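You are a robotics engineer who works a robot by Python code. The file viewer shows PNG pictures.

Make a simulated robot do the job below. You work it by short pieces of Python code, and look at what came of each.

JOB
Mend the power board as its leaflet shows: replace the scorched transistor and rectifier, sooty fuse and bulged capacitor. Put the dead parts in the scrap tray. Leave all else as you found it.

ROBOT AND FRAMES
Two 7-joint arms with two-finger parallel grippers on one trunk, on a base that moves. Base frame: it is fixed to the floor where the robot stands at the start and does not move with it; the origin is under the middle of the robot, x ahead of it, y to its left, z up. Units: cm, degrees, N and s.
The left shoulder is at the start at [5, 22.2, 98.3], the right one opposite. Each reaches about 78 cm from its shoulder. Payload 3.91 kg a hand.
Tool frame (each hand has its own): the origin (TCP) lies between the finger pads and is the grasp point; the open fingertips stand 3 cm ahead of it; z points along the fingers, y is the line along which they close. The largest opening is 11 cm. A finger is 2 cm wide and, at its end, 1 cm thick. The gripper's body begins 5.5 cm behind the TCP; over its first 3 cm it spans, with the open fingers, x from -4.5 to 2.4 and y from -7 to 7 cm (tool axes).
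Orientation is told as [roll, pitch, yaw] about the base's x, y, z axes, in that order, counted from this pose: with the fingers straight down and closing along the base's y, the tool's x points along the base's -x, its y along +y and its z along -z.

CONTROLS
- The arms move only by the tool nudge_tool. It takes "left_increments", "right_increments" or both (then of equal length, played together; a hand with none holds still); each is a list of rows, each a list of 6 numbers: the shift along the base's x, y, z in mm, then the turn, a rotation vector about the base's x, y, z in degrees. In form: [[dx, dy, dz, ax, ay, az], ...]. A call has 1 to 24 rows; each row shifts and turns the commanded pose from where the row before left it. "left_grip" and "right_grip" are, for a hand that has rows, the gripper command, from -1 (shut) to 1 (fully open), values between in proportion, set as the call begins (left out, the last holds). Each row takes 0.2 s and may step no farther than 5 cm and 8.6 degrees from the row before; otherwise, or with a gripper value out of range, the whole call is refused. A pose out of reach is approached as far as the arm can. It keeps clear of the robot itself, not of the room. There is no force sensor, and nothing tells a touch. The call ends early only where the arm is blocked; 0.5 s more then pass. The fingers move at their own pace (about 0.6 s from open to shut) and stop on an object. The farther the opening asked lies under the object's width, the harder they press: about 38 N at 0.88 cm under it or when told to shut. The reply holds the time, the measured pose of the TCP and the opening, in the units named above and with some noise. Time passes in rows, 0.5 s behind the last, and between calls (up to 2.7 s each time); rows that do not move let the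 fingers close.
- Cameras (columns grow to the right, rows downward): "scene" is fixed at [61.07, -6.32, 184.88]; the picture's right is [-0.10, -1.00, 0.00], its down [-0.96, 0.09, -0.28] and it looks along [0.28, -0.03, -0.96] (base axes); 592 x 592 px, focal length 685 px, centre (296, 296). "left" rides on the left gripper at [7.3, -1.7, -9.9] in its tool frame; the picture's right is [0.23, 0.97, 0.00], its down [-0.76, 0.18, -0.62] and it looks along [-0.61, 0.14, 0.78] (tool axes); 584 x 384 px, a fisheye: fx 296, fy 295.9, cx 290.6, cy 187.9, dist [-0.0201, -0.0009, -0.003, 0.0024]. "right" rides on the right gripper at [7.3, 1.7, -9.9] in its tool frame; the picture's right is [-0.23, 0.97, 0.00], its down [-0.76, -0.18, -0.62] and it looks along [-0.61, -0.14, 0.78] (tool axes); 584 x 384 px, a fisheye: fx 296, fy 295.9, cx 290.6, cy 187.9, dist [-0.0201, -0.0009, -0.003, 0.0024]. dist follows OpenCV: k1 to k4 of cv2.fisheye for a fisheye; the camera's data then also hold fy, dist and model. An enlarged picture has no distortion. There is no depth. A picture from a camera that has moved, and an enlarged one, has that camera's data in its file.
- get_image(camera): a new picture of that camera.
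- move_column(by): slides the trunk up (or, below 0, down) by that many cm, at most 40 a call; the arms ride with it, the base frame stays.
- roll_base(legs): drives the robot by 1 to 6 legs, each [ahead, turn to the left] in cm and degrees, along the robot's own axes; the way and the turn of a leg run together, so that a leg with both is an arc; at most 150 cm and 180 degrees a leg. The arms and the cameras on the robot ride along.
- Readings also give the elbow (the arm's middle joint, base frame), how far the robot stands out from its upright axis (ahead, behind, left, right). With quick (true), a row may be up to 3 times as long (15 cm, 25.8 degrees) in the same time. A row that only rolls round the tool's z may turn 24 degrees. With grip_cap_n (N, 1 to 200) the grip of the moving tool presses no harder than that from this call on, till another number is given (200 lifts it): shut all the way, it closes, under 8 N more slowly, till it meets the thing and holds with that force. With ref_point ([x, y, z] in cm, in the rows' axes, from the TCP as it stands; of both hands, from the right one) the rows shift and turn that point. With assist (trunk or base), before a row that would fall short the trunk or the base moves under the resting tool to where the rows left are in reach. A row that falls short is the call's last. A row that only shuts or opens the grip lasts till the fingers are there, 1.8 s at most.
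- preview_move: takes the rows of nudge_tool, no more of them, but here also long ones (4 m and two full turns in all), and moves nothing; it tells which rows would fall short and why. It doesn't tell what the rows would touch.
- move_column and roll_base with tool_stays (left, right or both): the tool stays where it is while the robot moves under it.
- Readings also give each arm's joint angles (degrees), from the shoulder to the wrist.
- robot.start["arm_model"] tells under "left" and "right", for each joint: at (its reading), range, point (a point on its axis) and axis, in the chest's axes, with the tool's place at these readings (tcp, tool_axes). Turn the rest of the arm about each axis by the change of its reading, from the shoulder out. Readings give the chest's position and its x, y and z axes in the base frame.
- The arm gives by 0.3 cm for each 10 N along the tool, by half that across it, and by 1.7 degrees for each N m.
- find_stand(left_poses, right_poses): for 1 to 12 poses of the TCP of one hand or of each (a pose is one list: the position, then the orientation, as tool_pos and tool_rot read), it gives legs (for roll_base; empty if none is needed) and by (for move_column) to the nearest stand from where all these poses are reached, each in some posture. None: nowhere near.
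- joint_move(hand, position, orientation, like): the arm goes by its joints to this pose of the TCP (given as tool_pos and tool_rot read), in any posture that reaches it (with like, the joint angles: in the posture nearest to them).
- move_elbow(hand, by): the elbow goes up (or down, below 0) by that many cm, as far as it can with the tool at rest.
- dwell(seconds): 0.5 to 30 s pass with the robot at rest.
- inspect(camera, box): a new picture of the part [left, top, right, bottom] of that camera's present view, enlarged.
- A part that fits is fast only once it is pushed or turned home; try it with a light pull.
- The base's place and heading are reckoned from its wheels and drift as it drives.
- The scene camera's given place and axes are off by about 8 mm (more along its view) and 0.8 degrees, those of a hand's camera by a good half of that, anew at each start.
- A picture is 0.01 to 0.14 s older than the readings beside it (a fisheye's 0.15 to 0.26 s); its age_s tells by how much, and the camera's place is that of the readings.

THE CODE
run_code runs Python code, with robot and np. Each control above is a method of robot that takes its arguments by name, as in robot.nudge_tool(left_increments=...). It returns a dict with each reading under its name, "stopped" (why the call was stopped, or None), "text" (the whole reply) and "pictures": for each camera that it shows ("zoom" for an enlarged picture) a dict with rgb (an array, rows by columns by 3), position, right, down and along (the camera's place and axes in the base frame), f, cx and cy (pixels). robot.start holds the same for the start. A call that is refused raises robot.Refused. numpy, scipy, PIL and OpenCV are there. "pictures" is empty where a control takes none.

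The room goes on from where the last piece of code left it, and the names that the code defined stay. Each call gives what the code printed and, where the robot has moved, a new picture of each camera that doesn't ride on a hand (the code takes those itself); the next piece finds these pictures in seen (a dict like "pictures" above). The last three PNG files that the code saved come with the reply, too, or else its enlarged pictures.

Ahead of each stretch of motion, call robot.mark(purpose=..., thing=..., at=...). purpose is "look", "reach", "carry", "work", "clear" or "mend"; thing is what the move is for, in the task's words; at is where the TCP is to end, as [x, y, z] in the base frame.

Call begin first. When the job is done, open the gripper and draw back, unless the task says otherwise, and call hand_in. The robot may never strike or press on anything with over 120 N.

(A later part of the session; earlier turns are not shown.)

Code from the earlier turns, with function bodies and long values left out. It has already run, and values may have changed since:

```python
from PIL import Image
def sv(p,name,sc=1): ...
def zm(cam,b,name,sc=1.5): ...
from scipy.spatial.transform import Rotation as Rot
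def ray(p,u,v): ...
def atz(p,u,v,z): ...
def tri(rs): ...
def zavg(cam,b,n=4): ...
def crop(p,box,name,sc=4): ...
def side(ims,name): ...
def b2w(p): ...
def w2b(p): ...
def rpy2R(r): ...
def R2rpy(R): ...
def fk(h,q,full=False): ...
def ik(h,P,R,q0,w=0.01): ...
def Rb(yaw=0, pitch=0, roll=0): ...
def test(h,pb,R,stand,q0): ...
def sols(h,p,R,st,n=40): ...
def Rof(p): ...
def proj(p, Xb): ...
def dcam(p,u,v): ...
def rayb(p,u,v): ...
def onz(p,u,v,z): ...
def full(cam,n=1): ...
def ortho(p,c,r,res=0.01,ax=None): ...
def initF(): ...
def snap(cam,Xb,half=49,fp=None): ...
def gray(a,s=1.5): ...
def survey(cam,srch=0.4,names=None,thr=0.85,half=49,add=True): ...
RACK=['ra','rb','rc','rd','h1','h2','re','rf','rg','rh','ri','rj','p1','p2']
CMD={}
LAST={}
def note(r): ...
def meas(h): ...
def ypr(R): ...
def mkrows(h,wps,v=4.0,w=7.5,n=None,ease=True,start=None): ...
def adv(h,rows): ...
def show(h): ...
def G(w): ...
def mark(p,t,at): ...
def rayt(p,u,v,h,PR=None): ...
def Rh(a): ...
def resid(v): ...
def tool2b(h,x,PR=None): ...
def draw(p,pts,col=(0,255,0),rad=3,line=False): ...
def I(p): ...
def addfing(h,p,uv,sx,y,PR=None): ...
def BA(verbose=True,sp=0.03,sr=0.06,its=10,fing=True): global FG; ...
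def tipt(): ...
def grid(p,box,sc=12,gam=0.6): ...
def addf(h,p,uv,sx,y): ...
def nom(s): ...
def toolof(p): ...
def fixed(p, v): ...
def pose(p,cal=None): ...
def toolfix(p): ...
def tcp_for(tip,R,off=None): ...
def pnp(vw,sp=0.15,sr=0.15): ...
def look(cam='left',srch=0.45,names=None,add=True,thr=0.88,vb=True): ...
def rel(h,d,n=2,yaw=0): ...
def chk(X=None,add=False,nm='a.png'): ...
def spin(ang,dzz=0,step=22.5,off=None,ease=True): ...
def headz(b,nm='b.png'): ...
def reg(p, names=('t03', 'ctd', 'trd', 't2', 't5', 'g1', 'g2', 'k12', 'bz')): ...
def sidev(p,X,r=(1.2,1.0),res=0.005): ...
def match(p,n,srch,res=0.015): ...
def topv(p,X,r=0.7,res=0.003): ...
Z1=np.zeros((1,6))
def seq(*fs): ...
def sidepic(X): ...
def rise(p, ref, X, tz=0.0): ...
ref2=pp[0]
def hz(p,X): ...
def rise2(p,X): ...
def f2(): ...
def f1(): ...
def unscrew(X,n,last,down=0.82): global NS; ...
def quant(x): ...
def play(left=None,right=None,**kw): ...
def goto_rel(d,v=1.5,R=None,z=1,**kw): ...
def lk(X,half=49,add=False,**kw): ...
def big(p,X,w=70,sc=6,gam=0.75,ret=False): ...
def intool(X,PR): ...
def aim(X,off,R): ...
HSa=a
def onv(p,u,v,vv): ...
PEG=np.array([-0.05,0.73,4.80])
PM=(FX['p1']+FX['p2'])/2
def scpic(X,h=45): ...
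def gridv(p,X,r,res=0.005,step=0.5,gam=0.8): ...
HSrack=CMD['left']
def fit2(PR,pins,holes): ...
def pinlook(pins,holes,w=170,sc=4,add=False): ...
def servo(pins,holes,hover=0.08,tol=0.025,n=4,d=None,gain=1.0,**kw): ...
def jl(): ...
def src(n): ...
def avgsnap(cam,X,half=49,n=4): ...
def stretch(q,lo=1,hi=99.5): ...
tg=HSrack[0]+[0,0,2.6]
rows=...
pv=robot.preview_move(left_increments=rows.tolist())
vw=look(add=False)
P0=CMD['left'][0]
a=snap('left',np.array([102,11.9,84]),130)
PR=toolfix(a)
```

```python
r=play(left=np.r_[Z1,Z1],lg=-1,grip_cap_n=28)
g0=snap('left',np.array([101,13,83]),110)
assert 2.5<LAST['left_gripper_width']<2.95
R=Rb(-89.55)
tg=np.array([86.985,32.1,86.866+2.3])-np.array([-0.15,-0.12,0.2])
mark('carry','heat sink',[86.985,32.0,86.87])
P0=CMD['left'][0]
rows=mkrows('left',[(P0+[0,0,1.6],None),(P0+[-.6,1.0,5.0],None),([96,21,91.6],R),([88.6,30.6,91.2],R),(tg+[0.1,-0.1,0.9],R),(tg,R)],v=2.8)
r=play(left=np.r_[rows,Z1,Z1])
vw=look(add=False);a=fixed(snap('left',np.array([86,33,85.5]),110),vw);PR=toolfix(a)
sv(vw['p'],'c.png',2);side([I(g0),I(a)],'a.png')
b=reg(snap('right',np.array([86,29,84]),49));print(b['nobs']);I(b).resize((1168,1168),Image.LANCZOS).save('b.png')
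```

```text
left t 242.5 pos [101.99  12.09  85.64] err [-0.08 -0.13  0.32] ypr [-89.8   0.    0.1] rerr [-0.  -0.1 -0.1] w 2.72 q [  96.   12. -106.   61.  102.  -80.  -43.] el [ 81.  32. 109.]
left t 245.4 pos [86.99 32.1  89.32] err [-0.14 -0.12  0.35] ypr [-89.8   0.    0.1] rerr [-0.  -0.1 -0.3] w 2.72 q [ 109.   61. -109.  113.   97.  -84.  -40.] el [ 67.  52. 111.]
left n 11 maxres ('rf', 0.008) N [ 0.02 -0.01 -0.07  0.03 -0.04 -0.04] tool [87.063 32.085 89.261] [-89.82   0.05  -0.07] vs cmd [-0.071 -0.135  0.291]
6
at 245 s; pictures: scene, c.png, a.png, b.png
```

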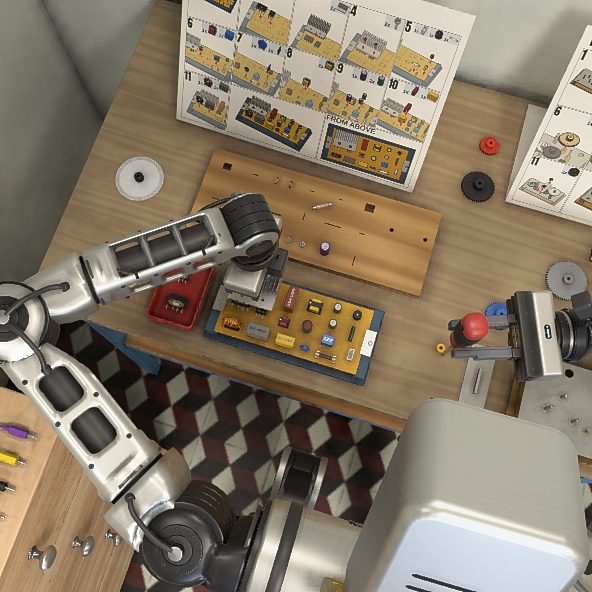

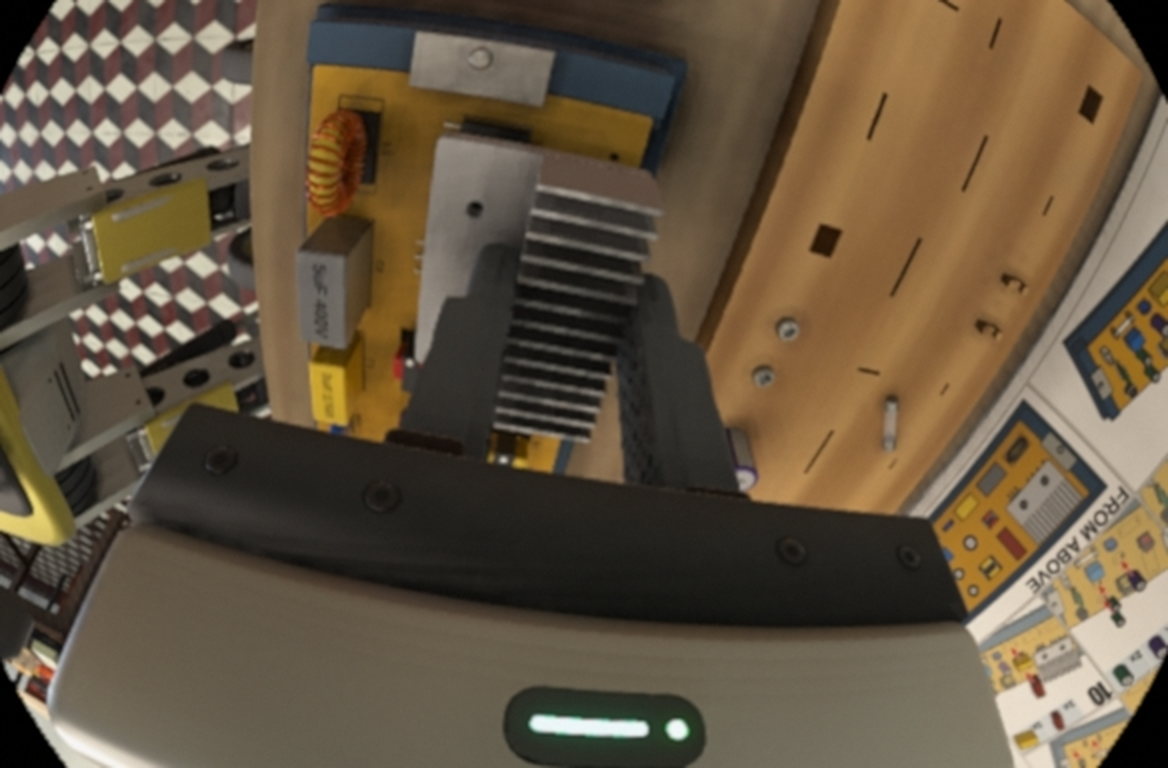

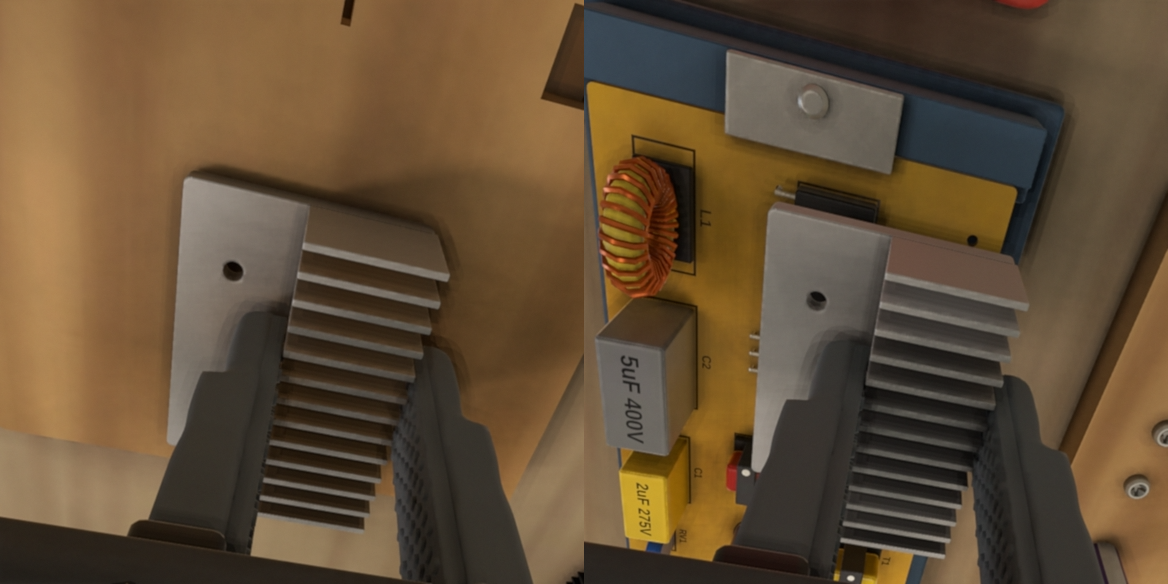

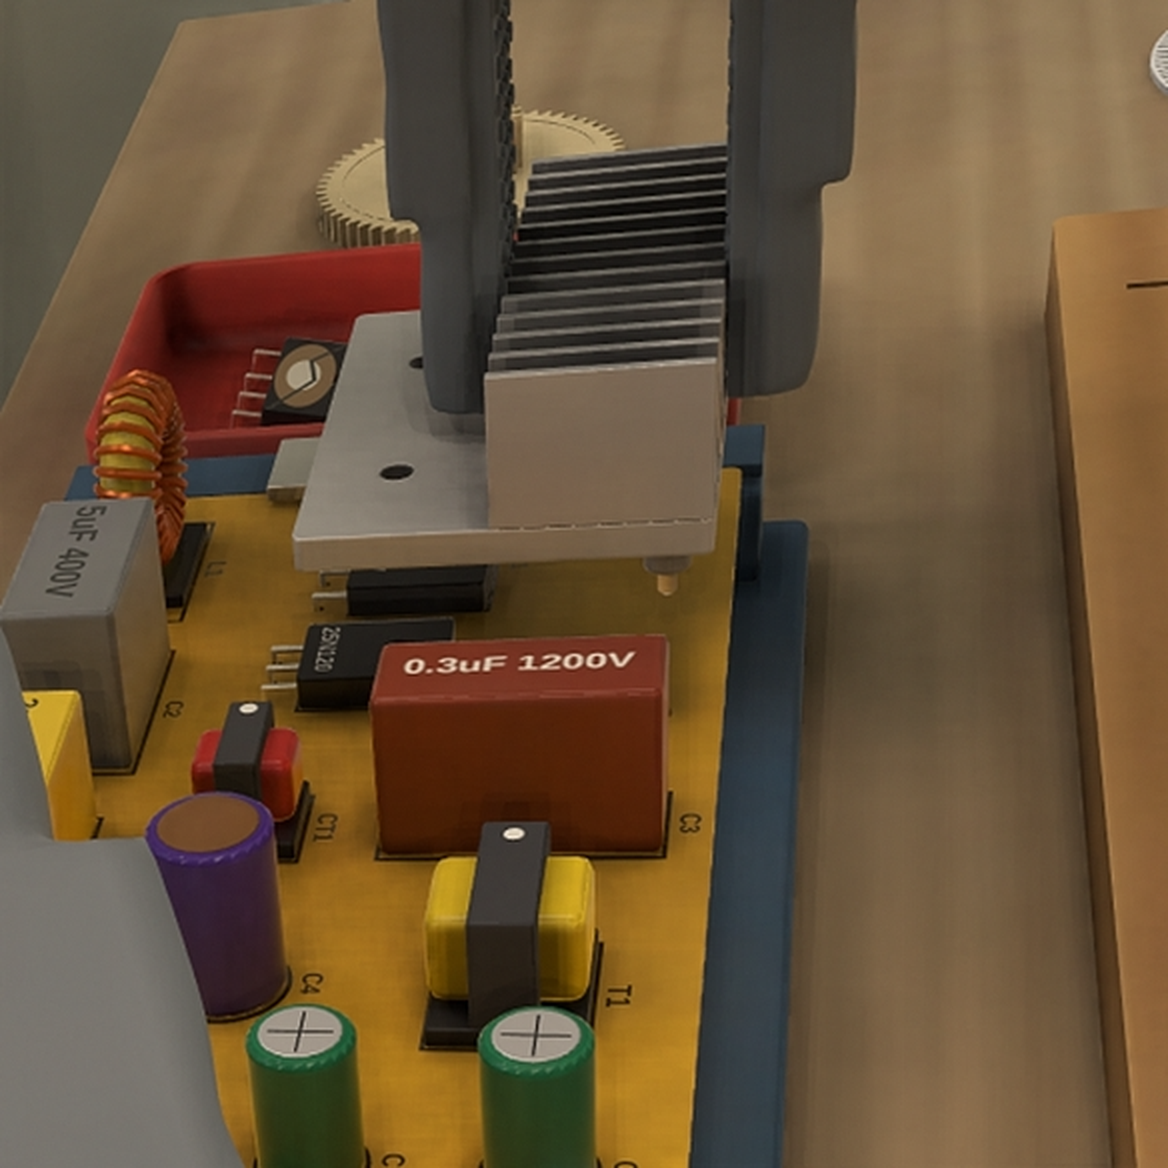

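```python
hA=fixed(snap('left',np.array([84.6,34.2,85.9]),49),vw)
hB=fixed(snap('left',np.array([87.0,34.0,87]),60),vw)
hC=fixed(snap('left',np.array([87.0,29.5,88]),49),vw)
hR=reg(avgsnap('right',np.array([86,28,84.5]),49,4));print(hR['nobs'],hR['N'])
side([I(hA),I(hB)],'a.png');I(hC).save('c.png')
qR=big(hR,np.array([85.6,30.5,86.2]),160,4);I(qR).save('b.png')
```

```text
6 [-0.013  0.004 -0.048  0.11  -0.03   0.008]
at 245 s; pictures: a.png, c.png, b.png
```

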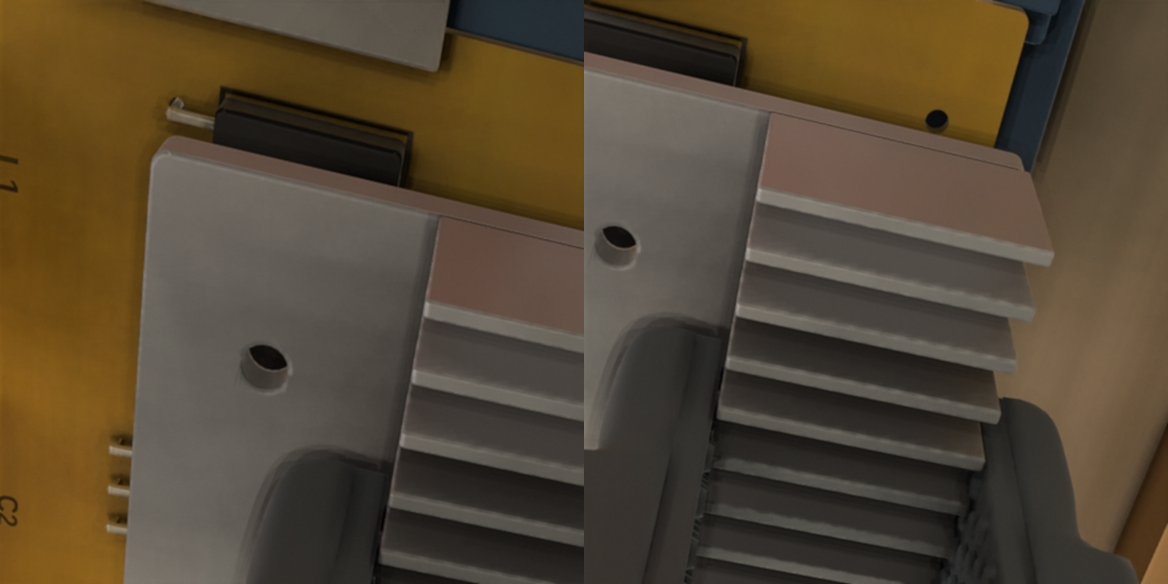

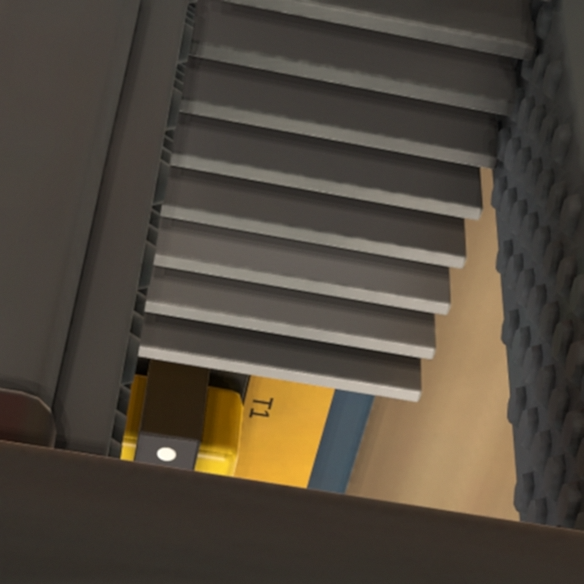

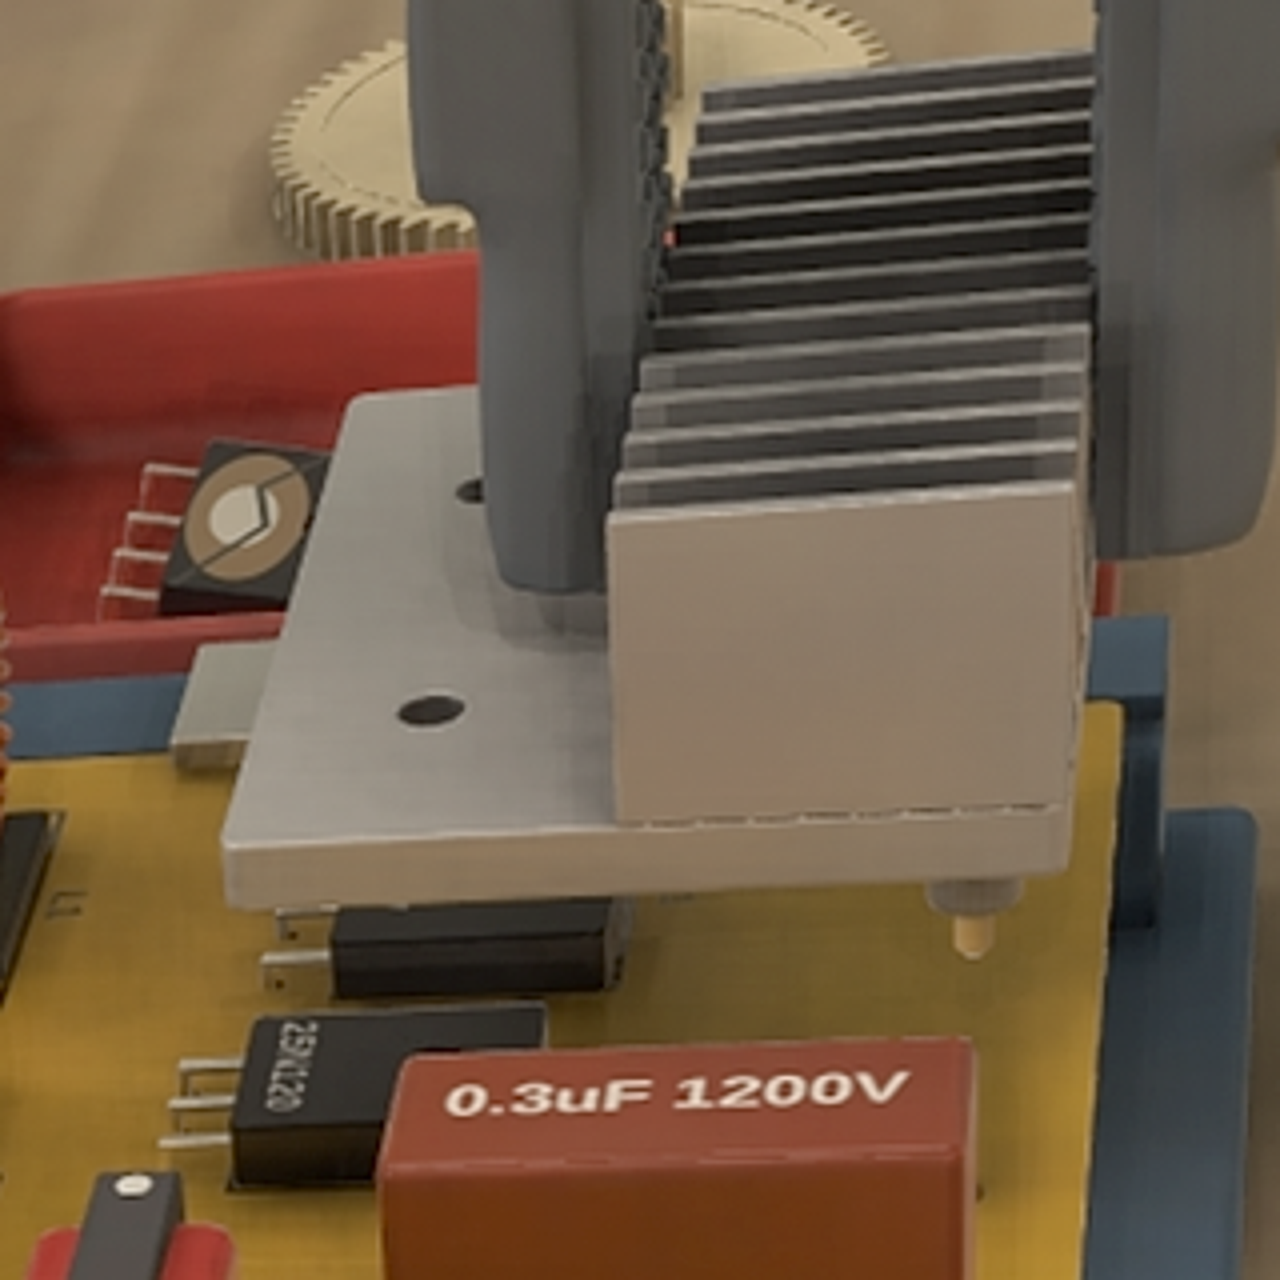

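```python
from scipy.optimize import least_squares
def sinkpts(x):
    t=x[:3];Rm=Rot.from_rotvec(np.radians(x[3:6])).as_matrix();x0,x1,H,L,px=x[6:]
    D=dict(S1=[0,1.7,0],S2=[0,-1.7,0],a00=[x0,L,0],a10=[x1,L,0],a01=[x0,L,H],a11=[x1,L,H],b00=[x0,-L,0],b10=[x1,-L,0],b01=[x0,-L,H],b11=[x1,-L,H],pb=[px,-2.8,-1.43],pa=[px,2.8,-1.43])
    return {k:t+Rm@np.array(v) for k,v in D.items()}
obsS=[(hA,'S1',266,369),(hA,'a00',439,217),(hA,'a01',425,302),(hB,'S1',34.5,248),(hB,'a00',186,113),(hB,'a10',446,172),(hB,'a01',175,187),(hB,'a11',469,252),(hC,'b01',138,356),(hC,'b11',420,402),
(qR,'S2',431,710),(qR,'S1',484,490),(qR,'b01',609,521),(qR,'b11',1073,488),(qR,'b00',618,826),(qR,'b10',1064,805),(qR,'pb',974,960)]
def rs(x):
    P=sinkpts(x);o=[]
    for p,k,u,v in obsS:
        c,d_=rayb(p,u,v);o+=list(np.cross(P[k]-c,d_))
    return np.array(o)
s=least_squares(rs,[84.2,32,85.9,0,0,0,1.4,4.2,2.2,3.5,3.6]);print(s.x.round(3),np.linalg.norm(s.fun.reshape(-1,3),axis=1).round(3))
SP=sinkpts(s.x);print({k:v.round(3) for k,v in SP.items()})
print('peg hole a',onz(hB,936.5-584,120.5,82.555))
```

```text
[84.207 31.935 85.907 -0.148  0.448  0.437  1.4    4.171  2.202  3.481  3.597] [0.012 0.008 0.02  0.026 0.007 0.034 0.008 0.004 0.063 0.007 0.014 0.025 0.021 0.021 0.009 0.027 0.041]
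{'S1': array([84.194, 33.635, 85.903]), 'S2': array([84.22 , 30.235, 85.912]), 'a00': array([85.581, 35.427, 85.888]), 'a10': array([88.351, 35.448, 85.866]), 'a01': array([85.598, 35.433, 88.09 ]), 'a11': array([88.369, 35.454, 88.068]), 'b00': array([85.634, 28.465, 85.905]), 'b10': array([88.405, 28.486, 85.884]), 'b01': array([85.651, 28.47 , 88.108]), 'b11': array([88.422, 28.491, 88.086]), 'pb': array([87.814, 29.159, 84.456]), 'pa': array([87.771, 34.759, 84.442])}
peg hole a [87.69  34.814 82.555]
at 245 s; pictures: none, as the robot has not moved
```

```python
def rs2(y,cams):
    x=np.r_[y[:4],0.05,y[4],y[5],y[6],2.2,y[7],3.6];P=sinkpts(x);o=[]
    for p,k,u,v in obsS:
        if p['cam'] in cams and not (k=='b01' and p is hC):
            c,d_=rayb(p,u,v);o+=list(np.cross(P[k]-c,d_))
    return np.r_[o,(y[5]-1.4)*1,(y[6]-4.2)*1,(y[7]-3.5)*1]
for cams in (['left'],['right'],['left','right']):
    s2=least_squares(rs2,[84.2,32,85.9,0,0,1.4,4.2,3.5],args=(cams,));y=s2.x
    SP2=sinkpts(np.r_[y[:4],0.05,y[4],y[5],y[6],2.2,y[7],3.6])
    print(cams,y.round(3),np.linalg.norm(s2.fun[:-3].reshape(-1,3),axis=1).round(3),SP2['pa'].round(3),SP2['pb'].round(3))
```

```text
['left'] [84.215 31.902 85.832  0.007  0.455  1.393  4.198  3.502] [0.006 0.009 0.01  0.012 0.007 0.011 0.01  0.009 0.007] [87.792 34.73  84.399] [87.836 29.13  84.399]
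['right'] [84.21  31.778 85.981 -0.098  0.27   1.415  4.184  3.488] [0.016 0.012 0.015 0.003 0.016 0.023 0.042] [87.795 34.592 84.543] [87.822 28.992 84.553]
['left', 'right'] [84.201 31.938 85.897 -0.092  0.34   1.401  4.188  3.486] [0.014 0.01  0.011 0.03  0.008 0.018 0.008 0.012 0.014 0.015 0.026 0.012 0.009 0.013 0.026 0.05 ] [87.784 34.757 84.459] [87.817 29.157 84.468]
at 245 s; pictures: none, as the robot has not moved
```

```python
PRs=PR
pegT=np.array([intool([87.827,29.155,84.46],PR),intool([87.786,34.755,84.46],PR)]);print(pegT)
plT=np.array([intool([84.22,30.23,85.89],PR),intool([84.195,33.63,85.89],PR)])
HP=np.array([[87.736,29.205,82.555],[87.695,34.805,82.555]])
d,yaw=fit2(PR,pegT,HP);print(d,yaw)
mv=d+[0,0,0.17]
r=play(left=np.r_[rel('left',mv*[1,1,.6],1),rel('left',mv*[0,0,.3],1),rel('left',mv*[0,0,.1],1),Z1,Z1],quiet=True)
def sinklook():
    vw,a,PR=lk(np.array([86,33.6,83.6]),75);d,yaw=fit2(PR,pegT,HP);print('to go',d,'yaw',round(yaw,2),'plate holes',tool2b('left',plT,PR))
    b=reg(snap('right',np.array([86,28,84]),49))
    side([I(draw(a,tool2b('left',plT,PR))),I(draw(b,tool2b('left',plT,PR)))],'a.png');return a,b,PR,d,yaw
a,b,PR,d,yaw=sinklook()
```

```text
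[[-2.936  0.761  4.798]
 [ 2.664  0.737  4.803]]
[-0.091  0.05  -1.905] 1.4540420440308396e-13
left n 9 maxres ('ra', 0.004) N [ 0.13  0.1  -0.05 -0.08  0.06  0.04] tool [86.954 32.137 87.424] [-89.83  -0.03   0.01] vs cmd [-0.094 -0.134  0.184]
to go [ 0.012  0.005 -0.069] yaw 0.0 plate holes [[84.115 30.277 84.051]
 [84.09  33.677 84.047]]
at 247 s; pictures: scene, a.png
```

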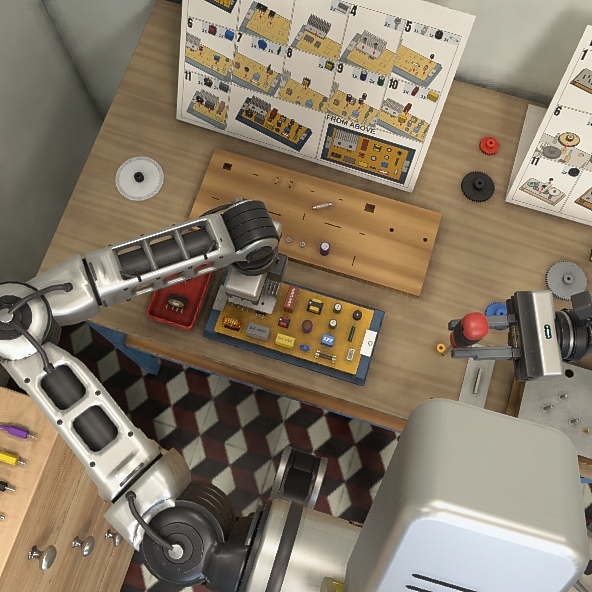

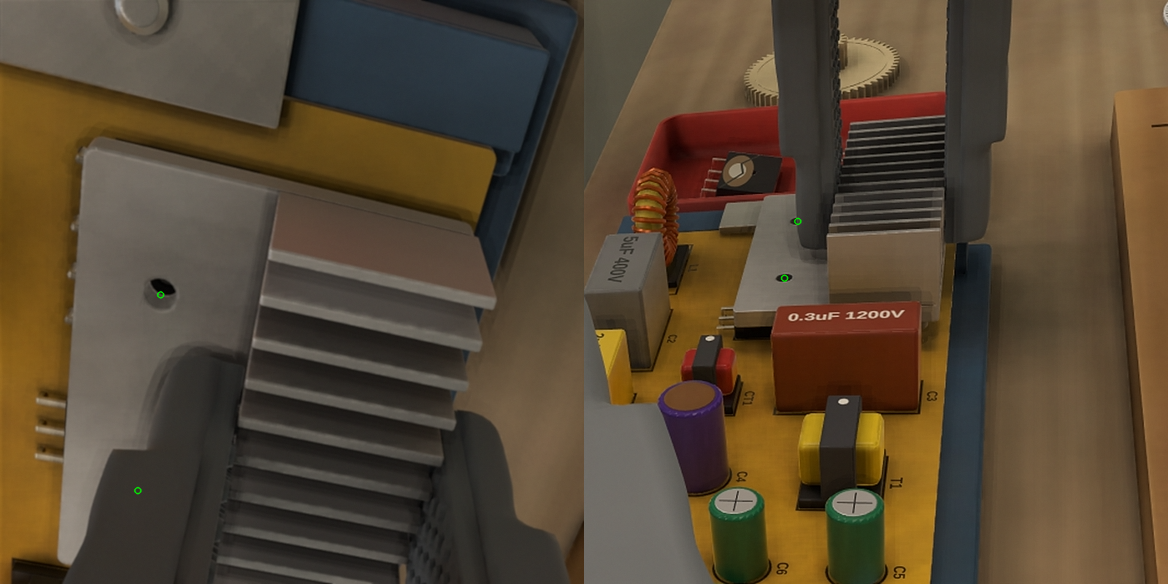

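```python
mark('work','heat sink',[86.95,32.13,86.87])
r=play(left=np.r_[rel('left',[0,0,-0.38],1),Z1,Z1],quiet=True)
a,b,PR,d,yaw=sinklook()
```

```text
left n 8 maxres ('ra', 0.004) N [ 0.02  0.08  0.02 -0.02  0.02  0.03] tool [87.018 32.158 87.057] [-89.79  -0.05  -0.11] vs cmd [-0.029 -0.113  0.197]
to go [-0.042 -0.015  0.3  ] yaw -0.03 plate holes [[84.173 30.296 83.691]
 [84.146 33.696 83.685]]
at 247 s; pictures: scene, a.png
```

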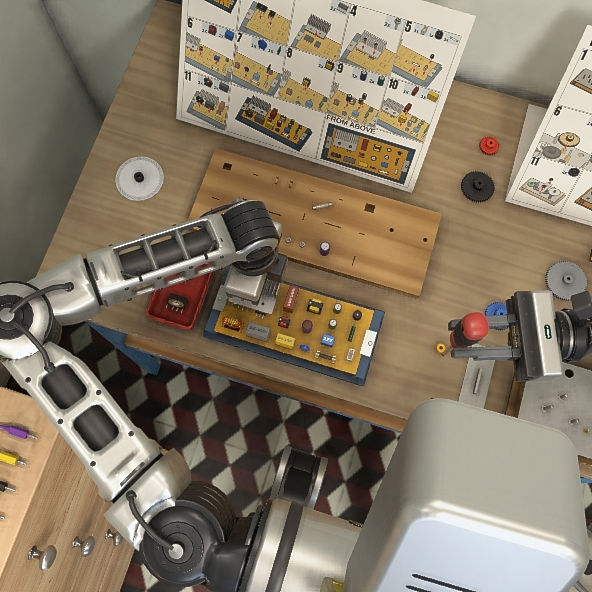

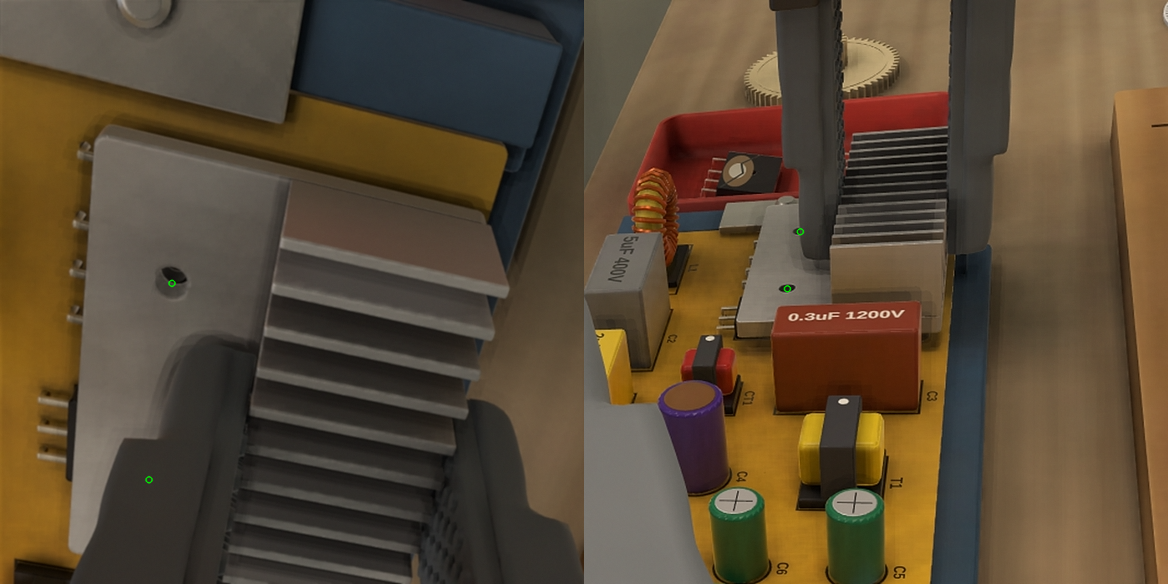

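```python
r=play(left=np.r_[rel('left',[-0.06,-0.02,-0.08],1),Z1,Z1],quiet=True)
a,b,PR,d,yaw=sinklook()
if np.hypot(d[0],d[1])<0.04:
    r=play(left=np.r_[rel('left',[0,0,-0.42],1),Z1,Z1],quiet=True)
    a,b,PR,d,yaw=sinklook()
```

```text
left n 7 maxres ('rd', 0.005) N [ 0.01  0.06  0.08 -0.06  0.01  0.02] tool [86.945 32.143 86.925] [-89.8   -0.01   0.02] vs cmd [-0.043 -0.114  0.145]
to go [ 0.02  -0.003  0.43 ] yaw -0.02 plate holes [[84.108 30.283 83.552]
 [84.082 33.683 83.548]]
left n 7 maxres ('rd', 0.005) N [ 0.01  0.06  0.09 -0.05  0.01  0.02] tool [86.946 32.139 86.914] [-89.8   -0.03   0.02] vs cmd [-0.042 -0.117  0.554]
to go [0.018 0.002 0.441] yaw -0.02 plate holes [[84.109 30.278 83.54 ]
 [84.083 33.678 83.536]]
at 249 s; pictures: scene, a.png
```

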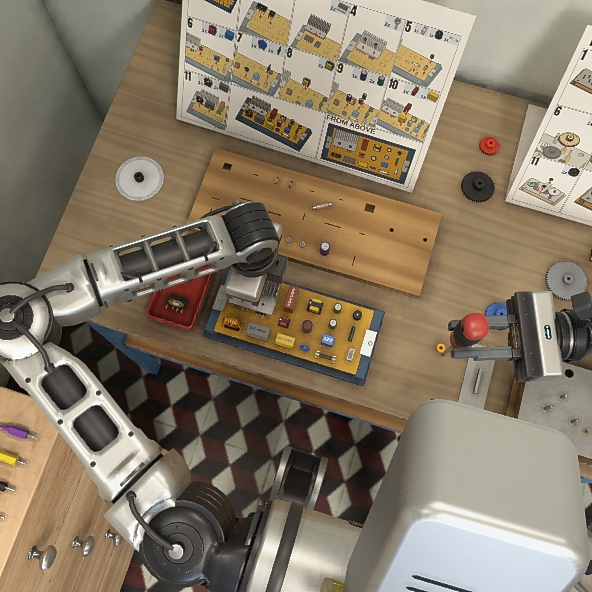

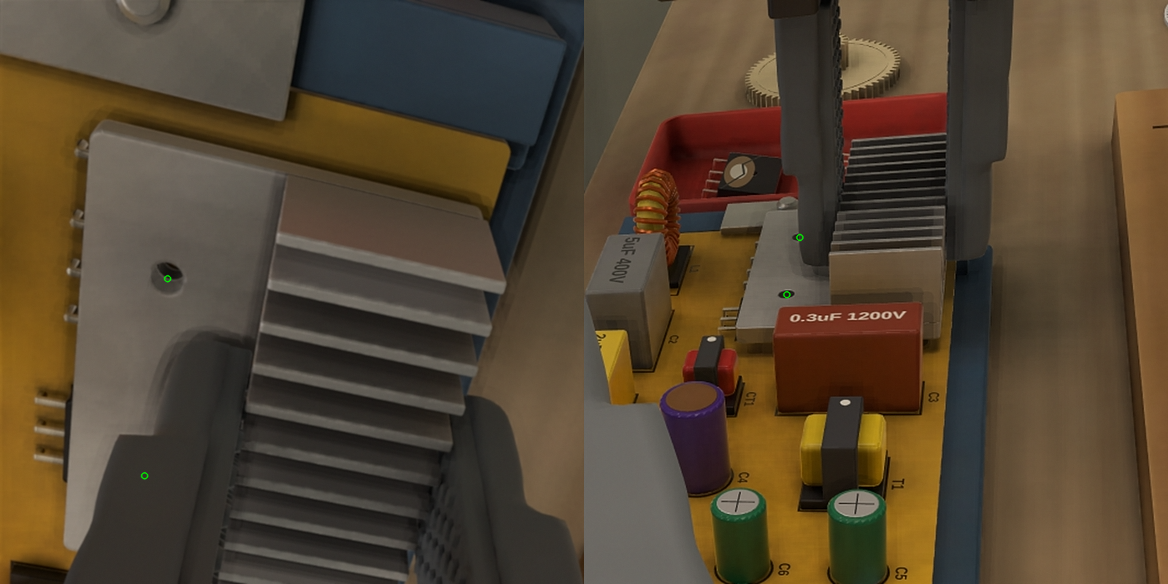

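```python
b=reg(avgsnap('right',np.array([85,28,84]),49,4));r0=reg(ref2)
X=np.array([84.8,28.5,84.3])
A_=np.array(sidev(b,X,(2.0,3.2),0.008));B_=np.array(sidev(r0,X,(2.0,3.2),0.008))
Image.fromarray(np.vstack([A_,B_])).save('a.png')
```

```text
at 249 s; pictures: a.png
```

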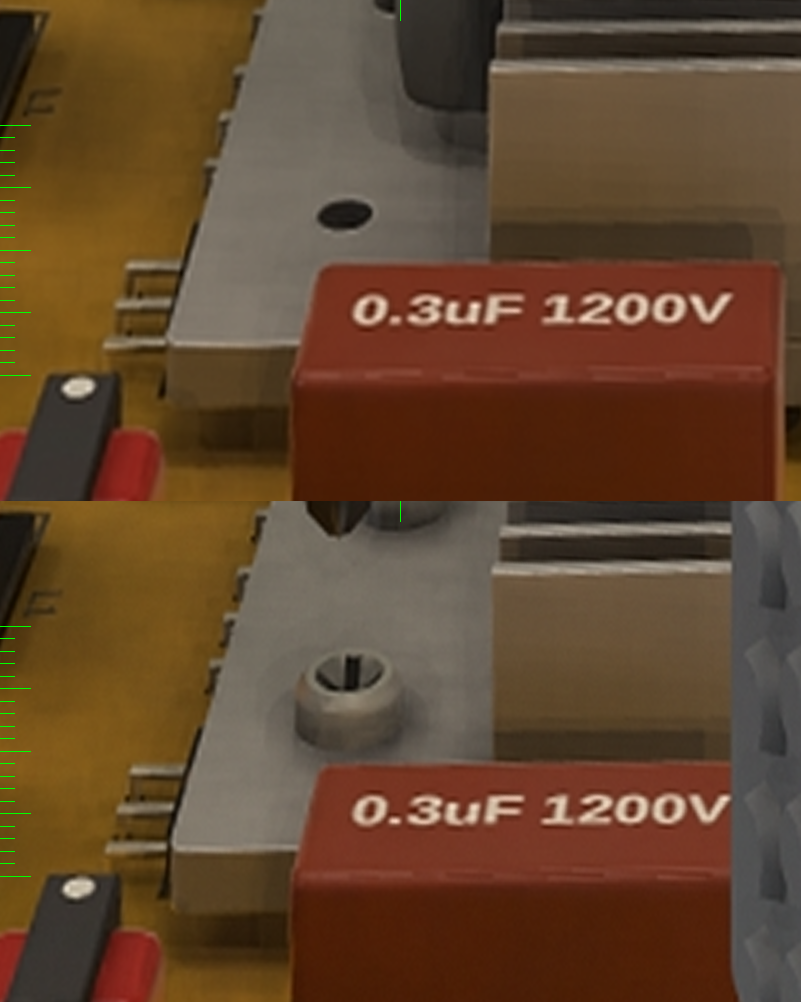

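```python
try: print(RACK)
except Exception as e: print(e)
b=reg(avgsnap('right',np.array([96.5,28,82]),49,3),RACK);print(b['nobs'])
vw=look(add=False);a=fixed(snap('left',np.array([95.85,28.8,82]),45),vw)
sc_=reg(avgsnap('scene',np.array([99,27,82]),45,3),RACK);print(sc_['nobs'])
I(big(b,np.array([95.85,27.7,82.3]),100,4)).save('a.png');I(a).save('b.png');gridv(sc_,np.array([99,27,82.05]),(5.2,5.2),0.011).save('c.png')
```

```text
['ra', 'rb', 'rc', 'rd', 'h1', 'h2', 're', 'rf', 'rg', 'rh', 'ri', 'rj', 'p1', 'p2']
8
left n 7 maxres ('rd', 0.005) N [ 0.01  0.06  0.09 -0.05  0.01  0.02] tool [86.946 32.139 86.914] [-89.8   -0.03   0.02] vs cmd [-0.042 -0.117  0.554]
4
at 249 s; pictures: a.png, b.png, c.png
```

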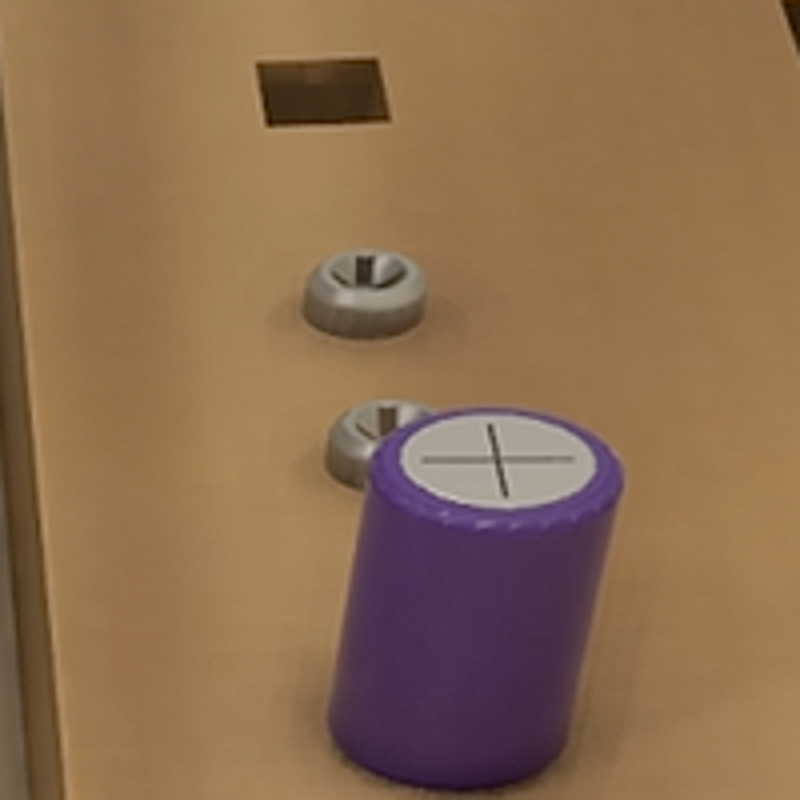

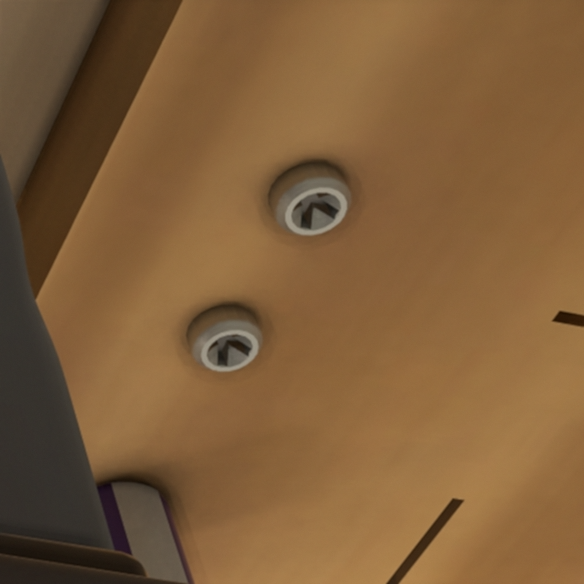

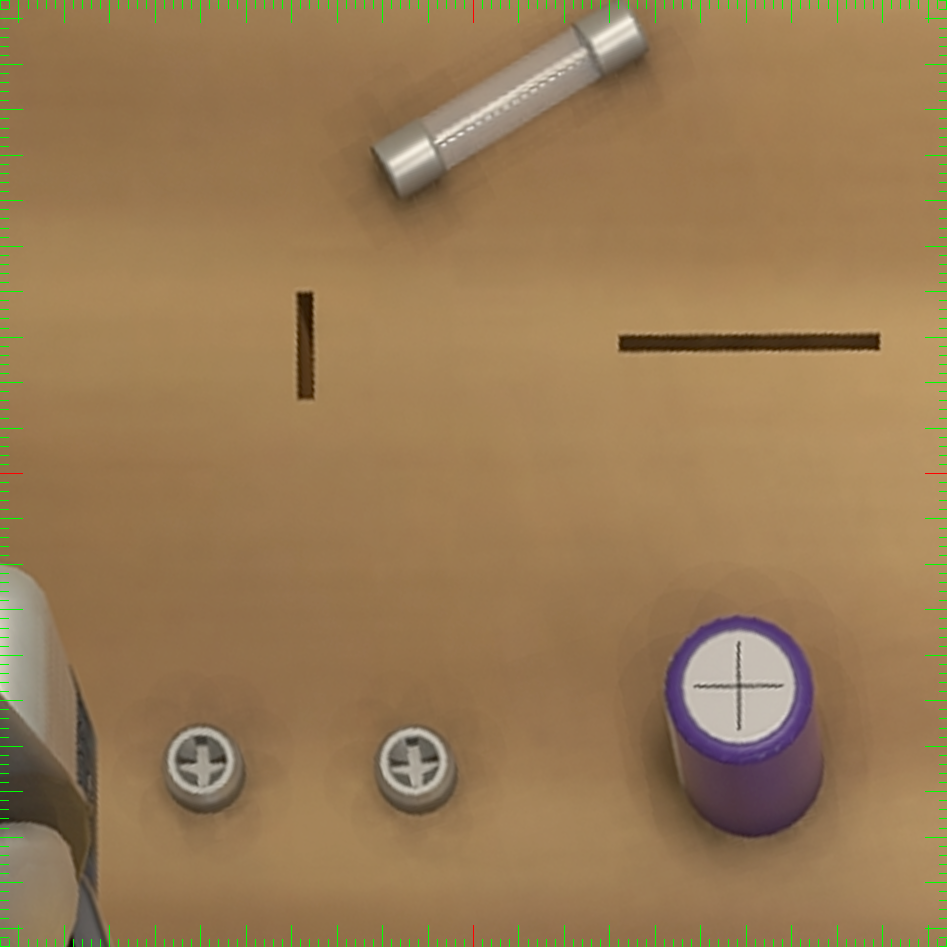

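```python
qb=big(b,np.array([95.85,27.7,82.3]),100,4)
H1,e=tri([rayb(a,316.5,211),rayb(qb,366,270)]);print(H1,e,onz(a,230,351,H1[2]))
H2=onz(a,230,351,H1[2])
mark('clear','heat sink',[87.3,32,89.8])
play(left=rel('left',[0,0,0.33],1),quiet=True)
P0=CMD['left'][0]
OFF=np.array([-0.08,-0.12,0.2])
tg=np.array([H1[0],H1[1]+0.06,85.65])-OFF
rows1=mkrows('left',[(P0+[0,0,1.5],None),(P0+[0,0,2.9],None)],v=1.5,ease=False)
r=play(left=np.r_[Z1,Z1,rows1],lg=G(3.6),quiet=True)
mark('reach','heat sink screw',[H1[0],H1[1],84.76])
rows=mkrows('left',[([88.5,31.8,90.3],Rb(-72)),([94.3,30.6,89.2],Rb(-15)),(tg+[-.1,0,1.4],Rb(0.4)),(tg,None)],v=2.5,w=8.2)
r=play(left=np.r_[rows,Z1,Z1],lg=G(1.35))
vw,a,PR=lk(H1,49)
I(a).save('a.png');gridv(a,H1,(1.6,3.2),0.005).save('b.png')
```

```text
[95.804 30.011 82.13 ] [0.0074023818542295885, 0.007402381854231312] [95.807 27.663 82.13 ]
left t 253.8 pos [95.84 30.   85.65] err [-0.05 -0.19  0.2 ] ypr [0.  0.1 0.3] rerr [ 0.3  0.1 -0.4] w 1.4 q [ 103.   45. -112.   90.   99.  -78.   42.] el [ 73.  47. 111.]
left n 7 maxres ('ri', 0.004) N [-0.04 -0.1  -0.04  0.09  0.09  0.01] tool [95.769 30.038 85.568] [0.09 0.12 0.2 ] vs cmd [-0.115 -0.15   0.118]
at 254 s; pictures: scene, a.png, b.png
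```

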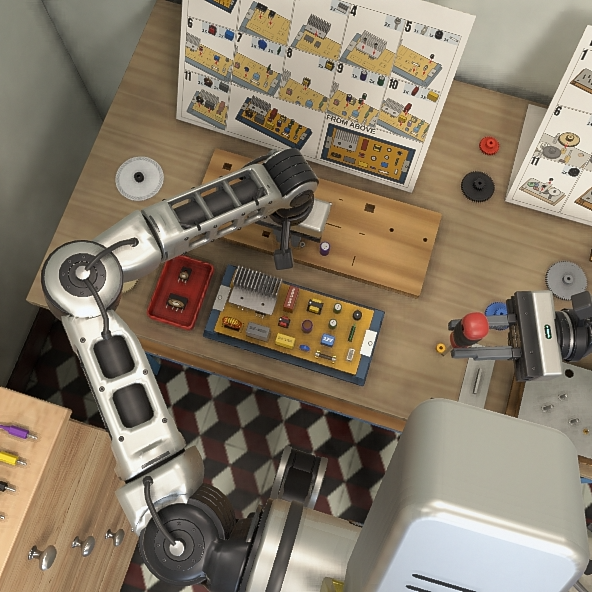

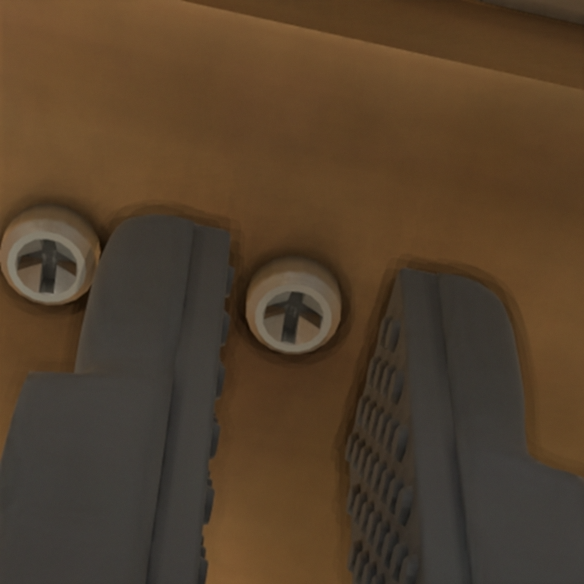

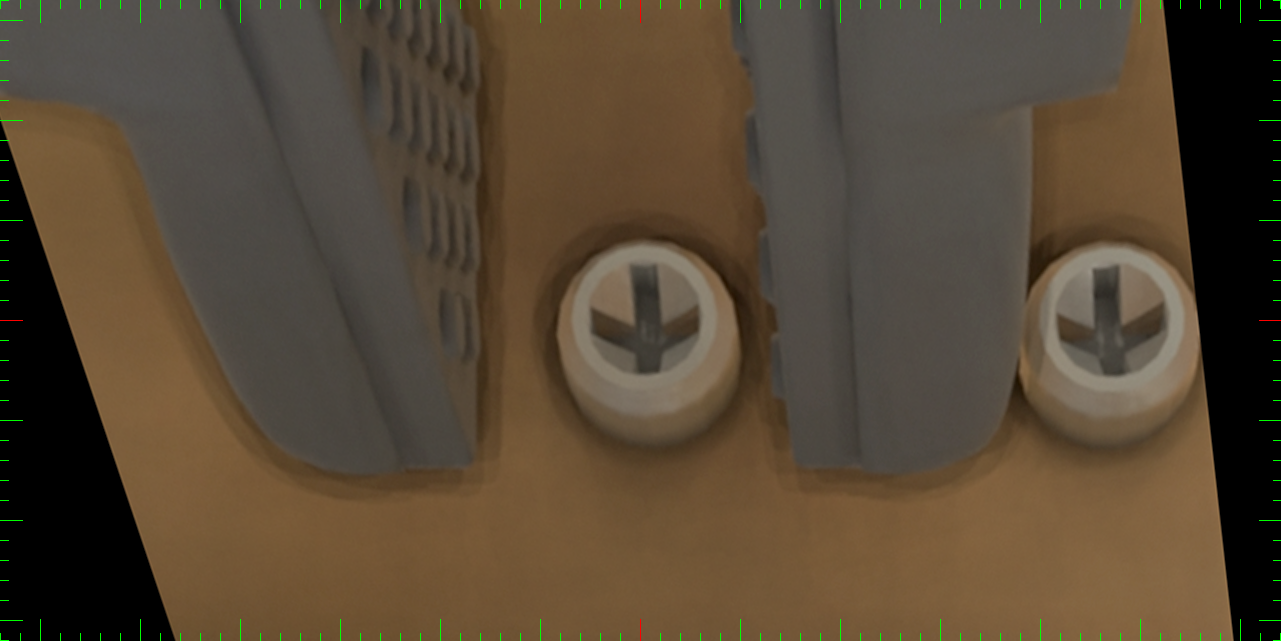

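```python
H1=np.array([95.81,29.986,82.13]);H2=np.array([95.81,27.646,82.13])
want=np.array([95.81,30.075,84.775]);d=want-PR[0]
rows=np.r_[rel('left',d*[1,1,.5],1),rel('left',d*[0,0,.5],1)]
rows[0,3:]=b2w([-0.15,-0.05,0.2])
r=play(left=np.r_[rows,Z1,Z1],quiet=True)
vw,a,PR=lk(H1,49);print(want-PR[0])
gridv(a,H1,(1.6,3.2),0.005).save('b.png')
```

```text
left n 7 maxres ('rj', 0.004) N [0.16 0.08 0.03 0.05 0.01 0.02] tool [95.849 30.082 84.754] [ 0.47 -0.11 -0.31] vs cmd [-0.073 -0.143  0.094]
[-0.039 -0.007  0.021]
at 255 s; pictures: scene, b.png
```

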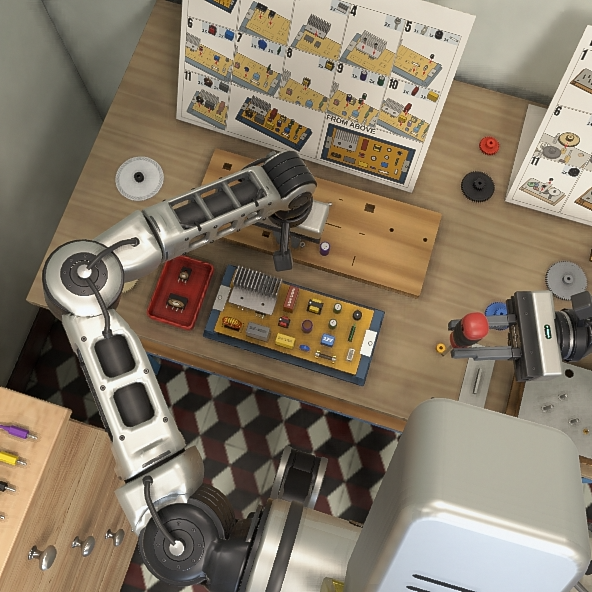

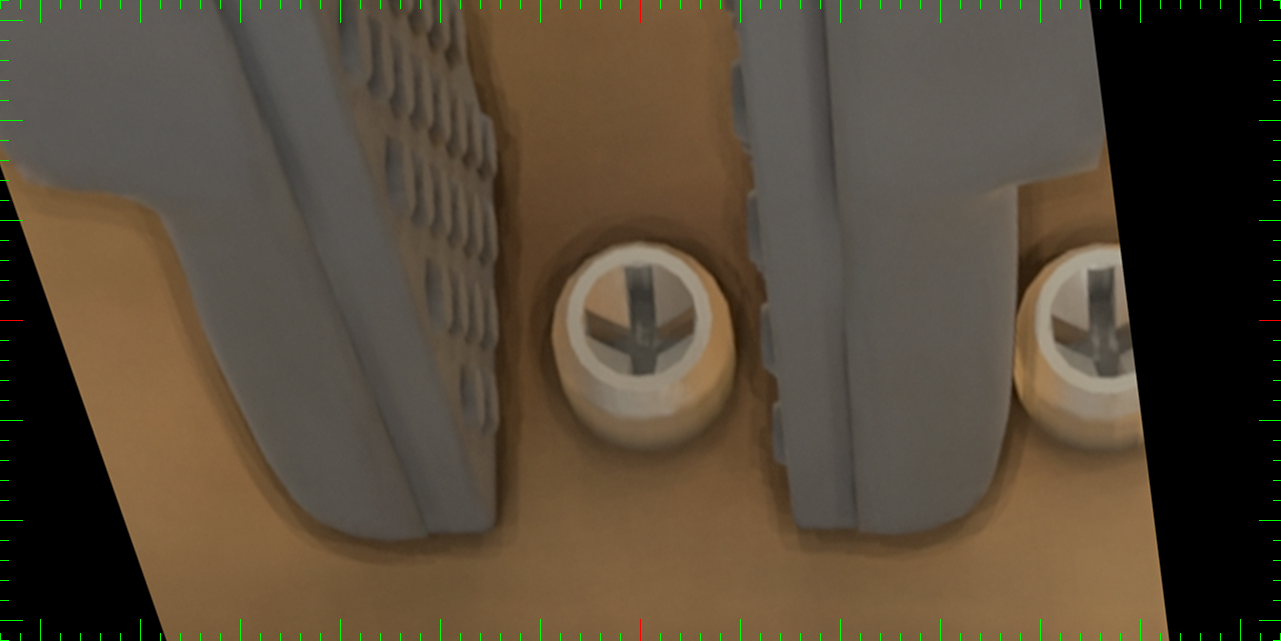

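```python
r=play(left=np.r_[Z1,Z1],lg=-1,grip_cap_n=15)
assert 0.7<LAST['left_gripper_width']<1.0
vw,a,PR=lk(H1,49);ga=a;gPR=PR
T1=np.array([84.092,33.677,83.51]);T2=np.array([84.117,30.277,83.51])
headT=intool(H1,PR);tipT=intool(H1-[0,0,1.9],PR);print(headT,tipT)
R=CMD['left'][1]
OFF=np.array([-0.12,-0.12,0.2])
tg=aim(T1+[0,0,1.1],tipT,R)
mark('carry','heat sink screw',tg+[0,0,-2.2])
P0=CMD['left'][0]
rows=mkrows('left',[(P0+[0,0,2.0],None),(P0+[-.8,0.2,4.6],None),([90.5,31.8,91.2],None),([85.3,33.5,91.2],None),(tg+[0.1,0,1.0],None),(tg,None)],v=2.4)
r=play(left=np.r_[rows,Z1,Z1])
vw,a,PR=lk(T1+[0,0,1.5],49)
tp=tool2b('left',tipT,PR);hd=tool2b('left',headT,PR);print(tp,hd)
b=reg(avgsnap('right',T1+[0,-4,.5],49,3));print(b['nobs'])
side([I(draw(a,[tp,hd,T1])),I(ga)],'a.png');I(draw(big(b,tp,80,5),[tp,T1])).save('b.png')
```

```text
left t 255.7 pos [95.87 30.03 84.8 ] err [-0.05 -0.2   0.14] ypr [ 0.5  0.  -0.3] rerr [-0.1  0.1 -0.1] w 0.82 q [ 103.   45. -114.   90.   99.  -75.   42.] el [ 73.  47. 111.]
left n 7 maxres ('rj', 0.004) N [0.15 0.06 0.02 0.04 0.01 0.04] tool [95.833 30.073 84.75 ] [ 0.46 -0.11 -0.3 ] vs cmd [-0.089 -0.153  0.09 ]
[ 0.029 -0.073  2.62 ] [ 0.032 -0.063  4.52 ]
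left t 258.0 pos [84.17 33.78 89.16] err [-0.07 -0.09  0.23] ypr [ 0.5  0.  -0.3] rerr [-0.1  0.1 -0.1] w 0.82 q [ 113.   68. -113.  119.   97.  -84.   49.] el [ 64.  54. 110.]
left n 8 maxres ('ctd', 0.003) N [-0.11 -0.05  0.    0.01 -0.05  0.03] tool [84.169 33.825 89.131] [ 0.45 -0.07 -0.28] vs cmd [-0.07  -0.046  0.201]
[84.143 33.739 84.612] [84.144 33.738 86.512]
6
at 258 s; pictures: scene, a.png, b.png
```

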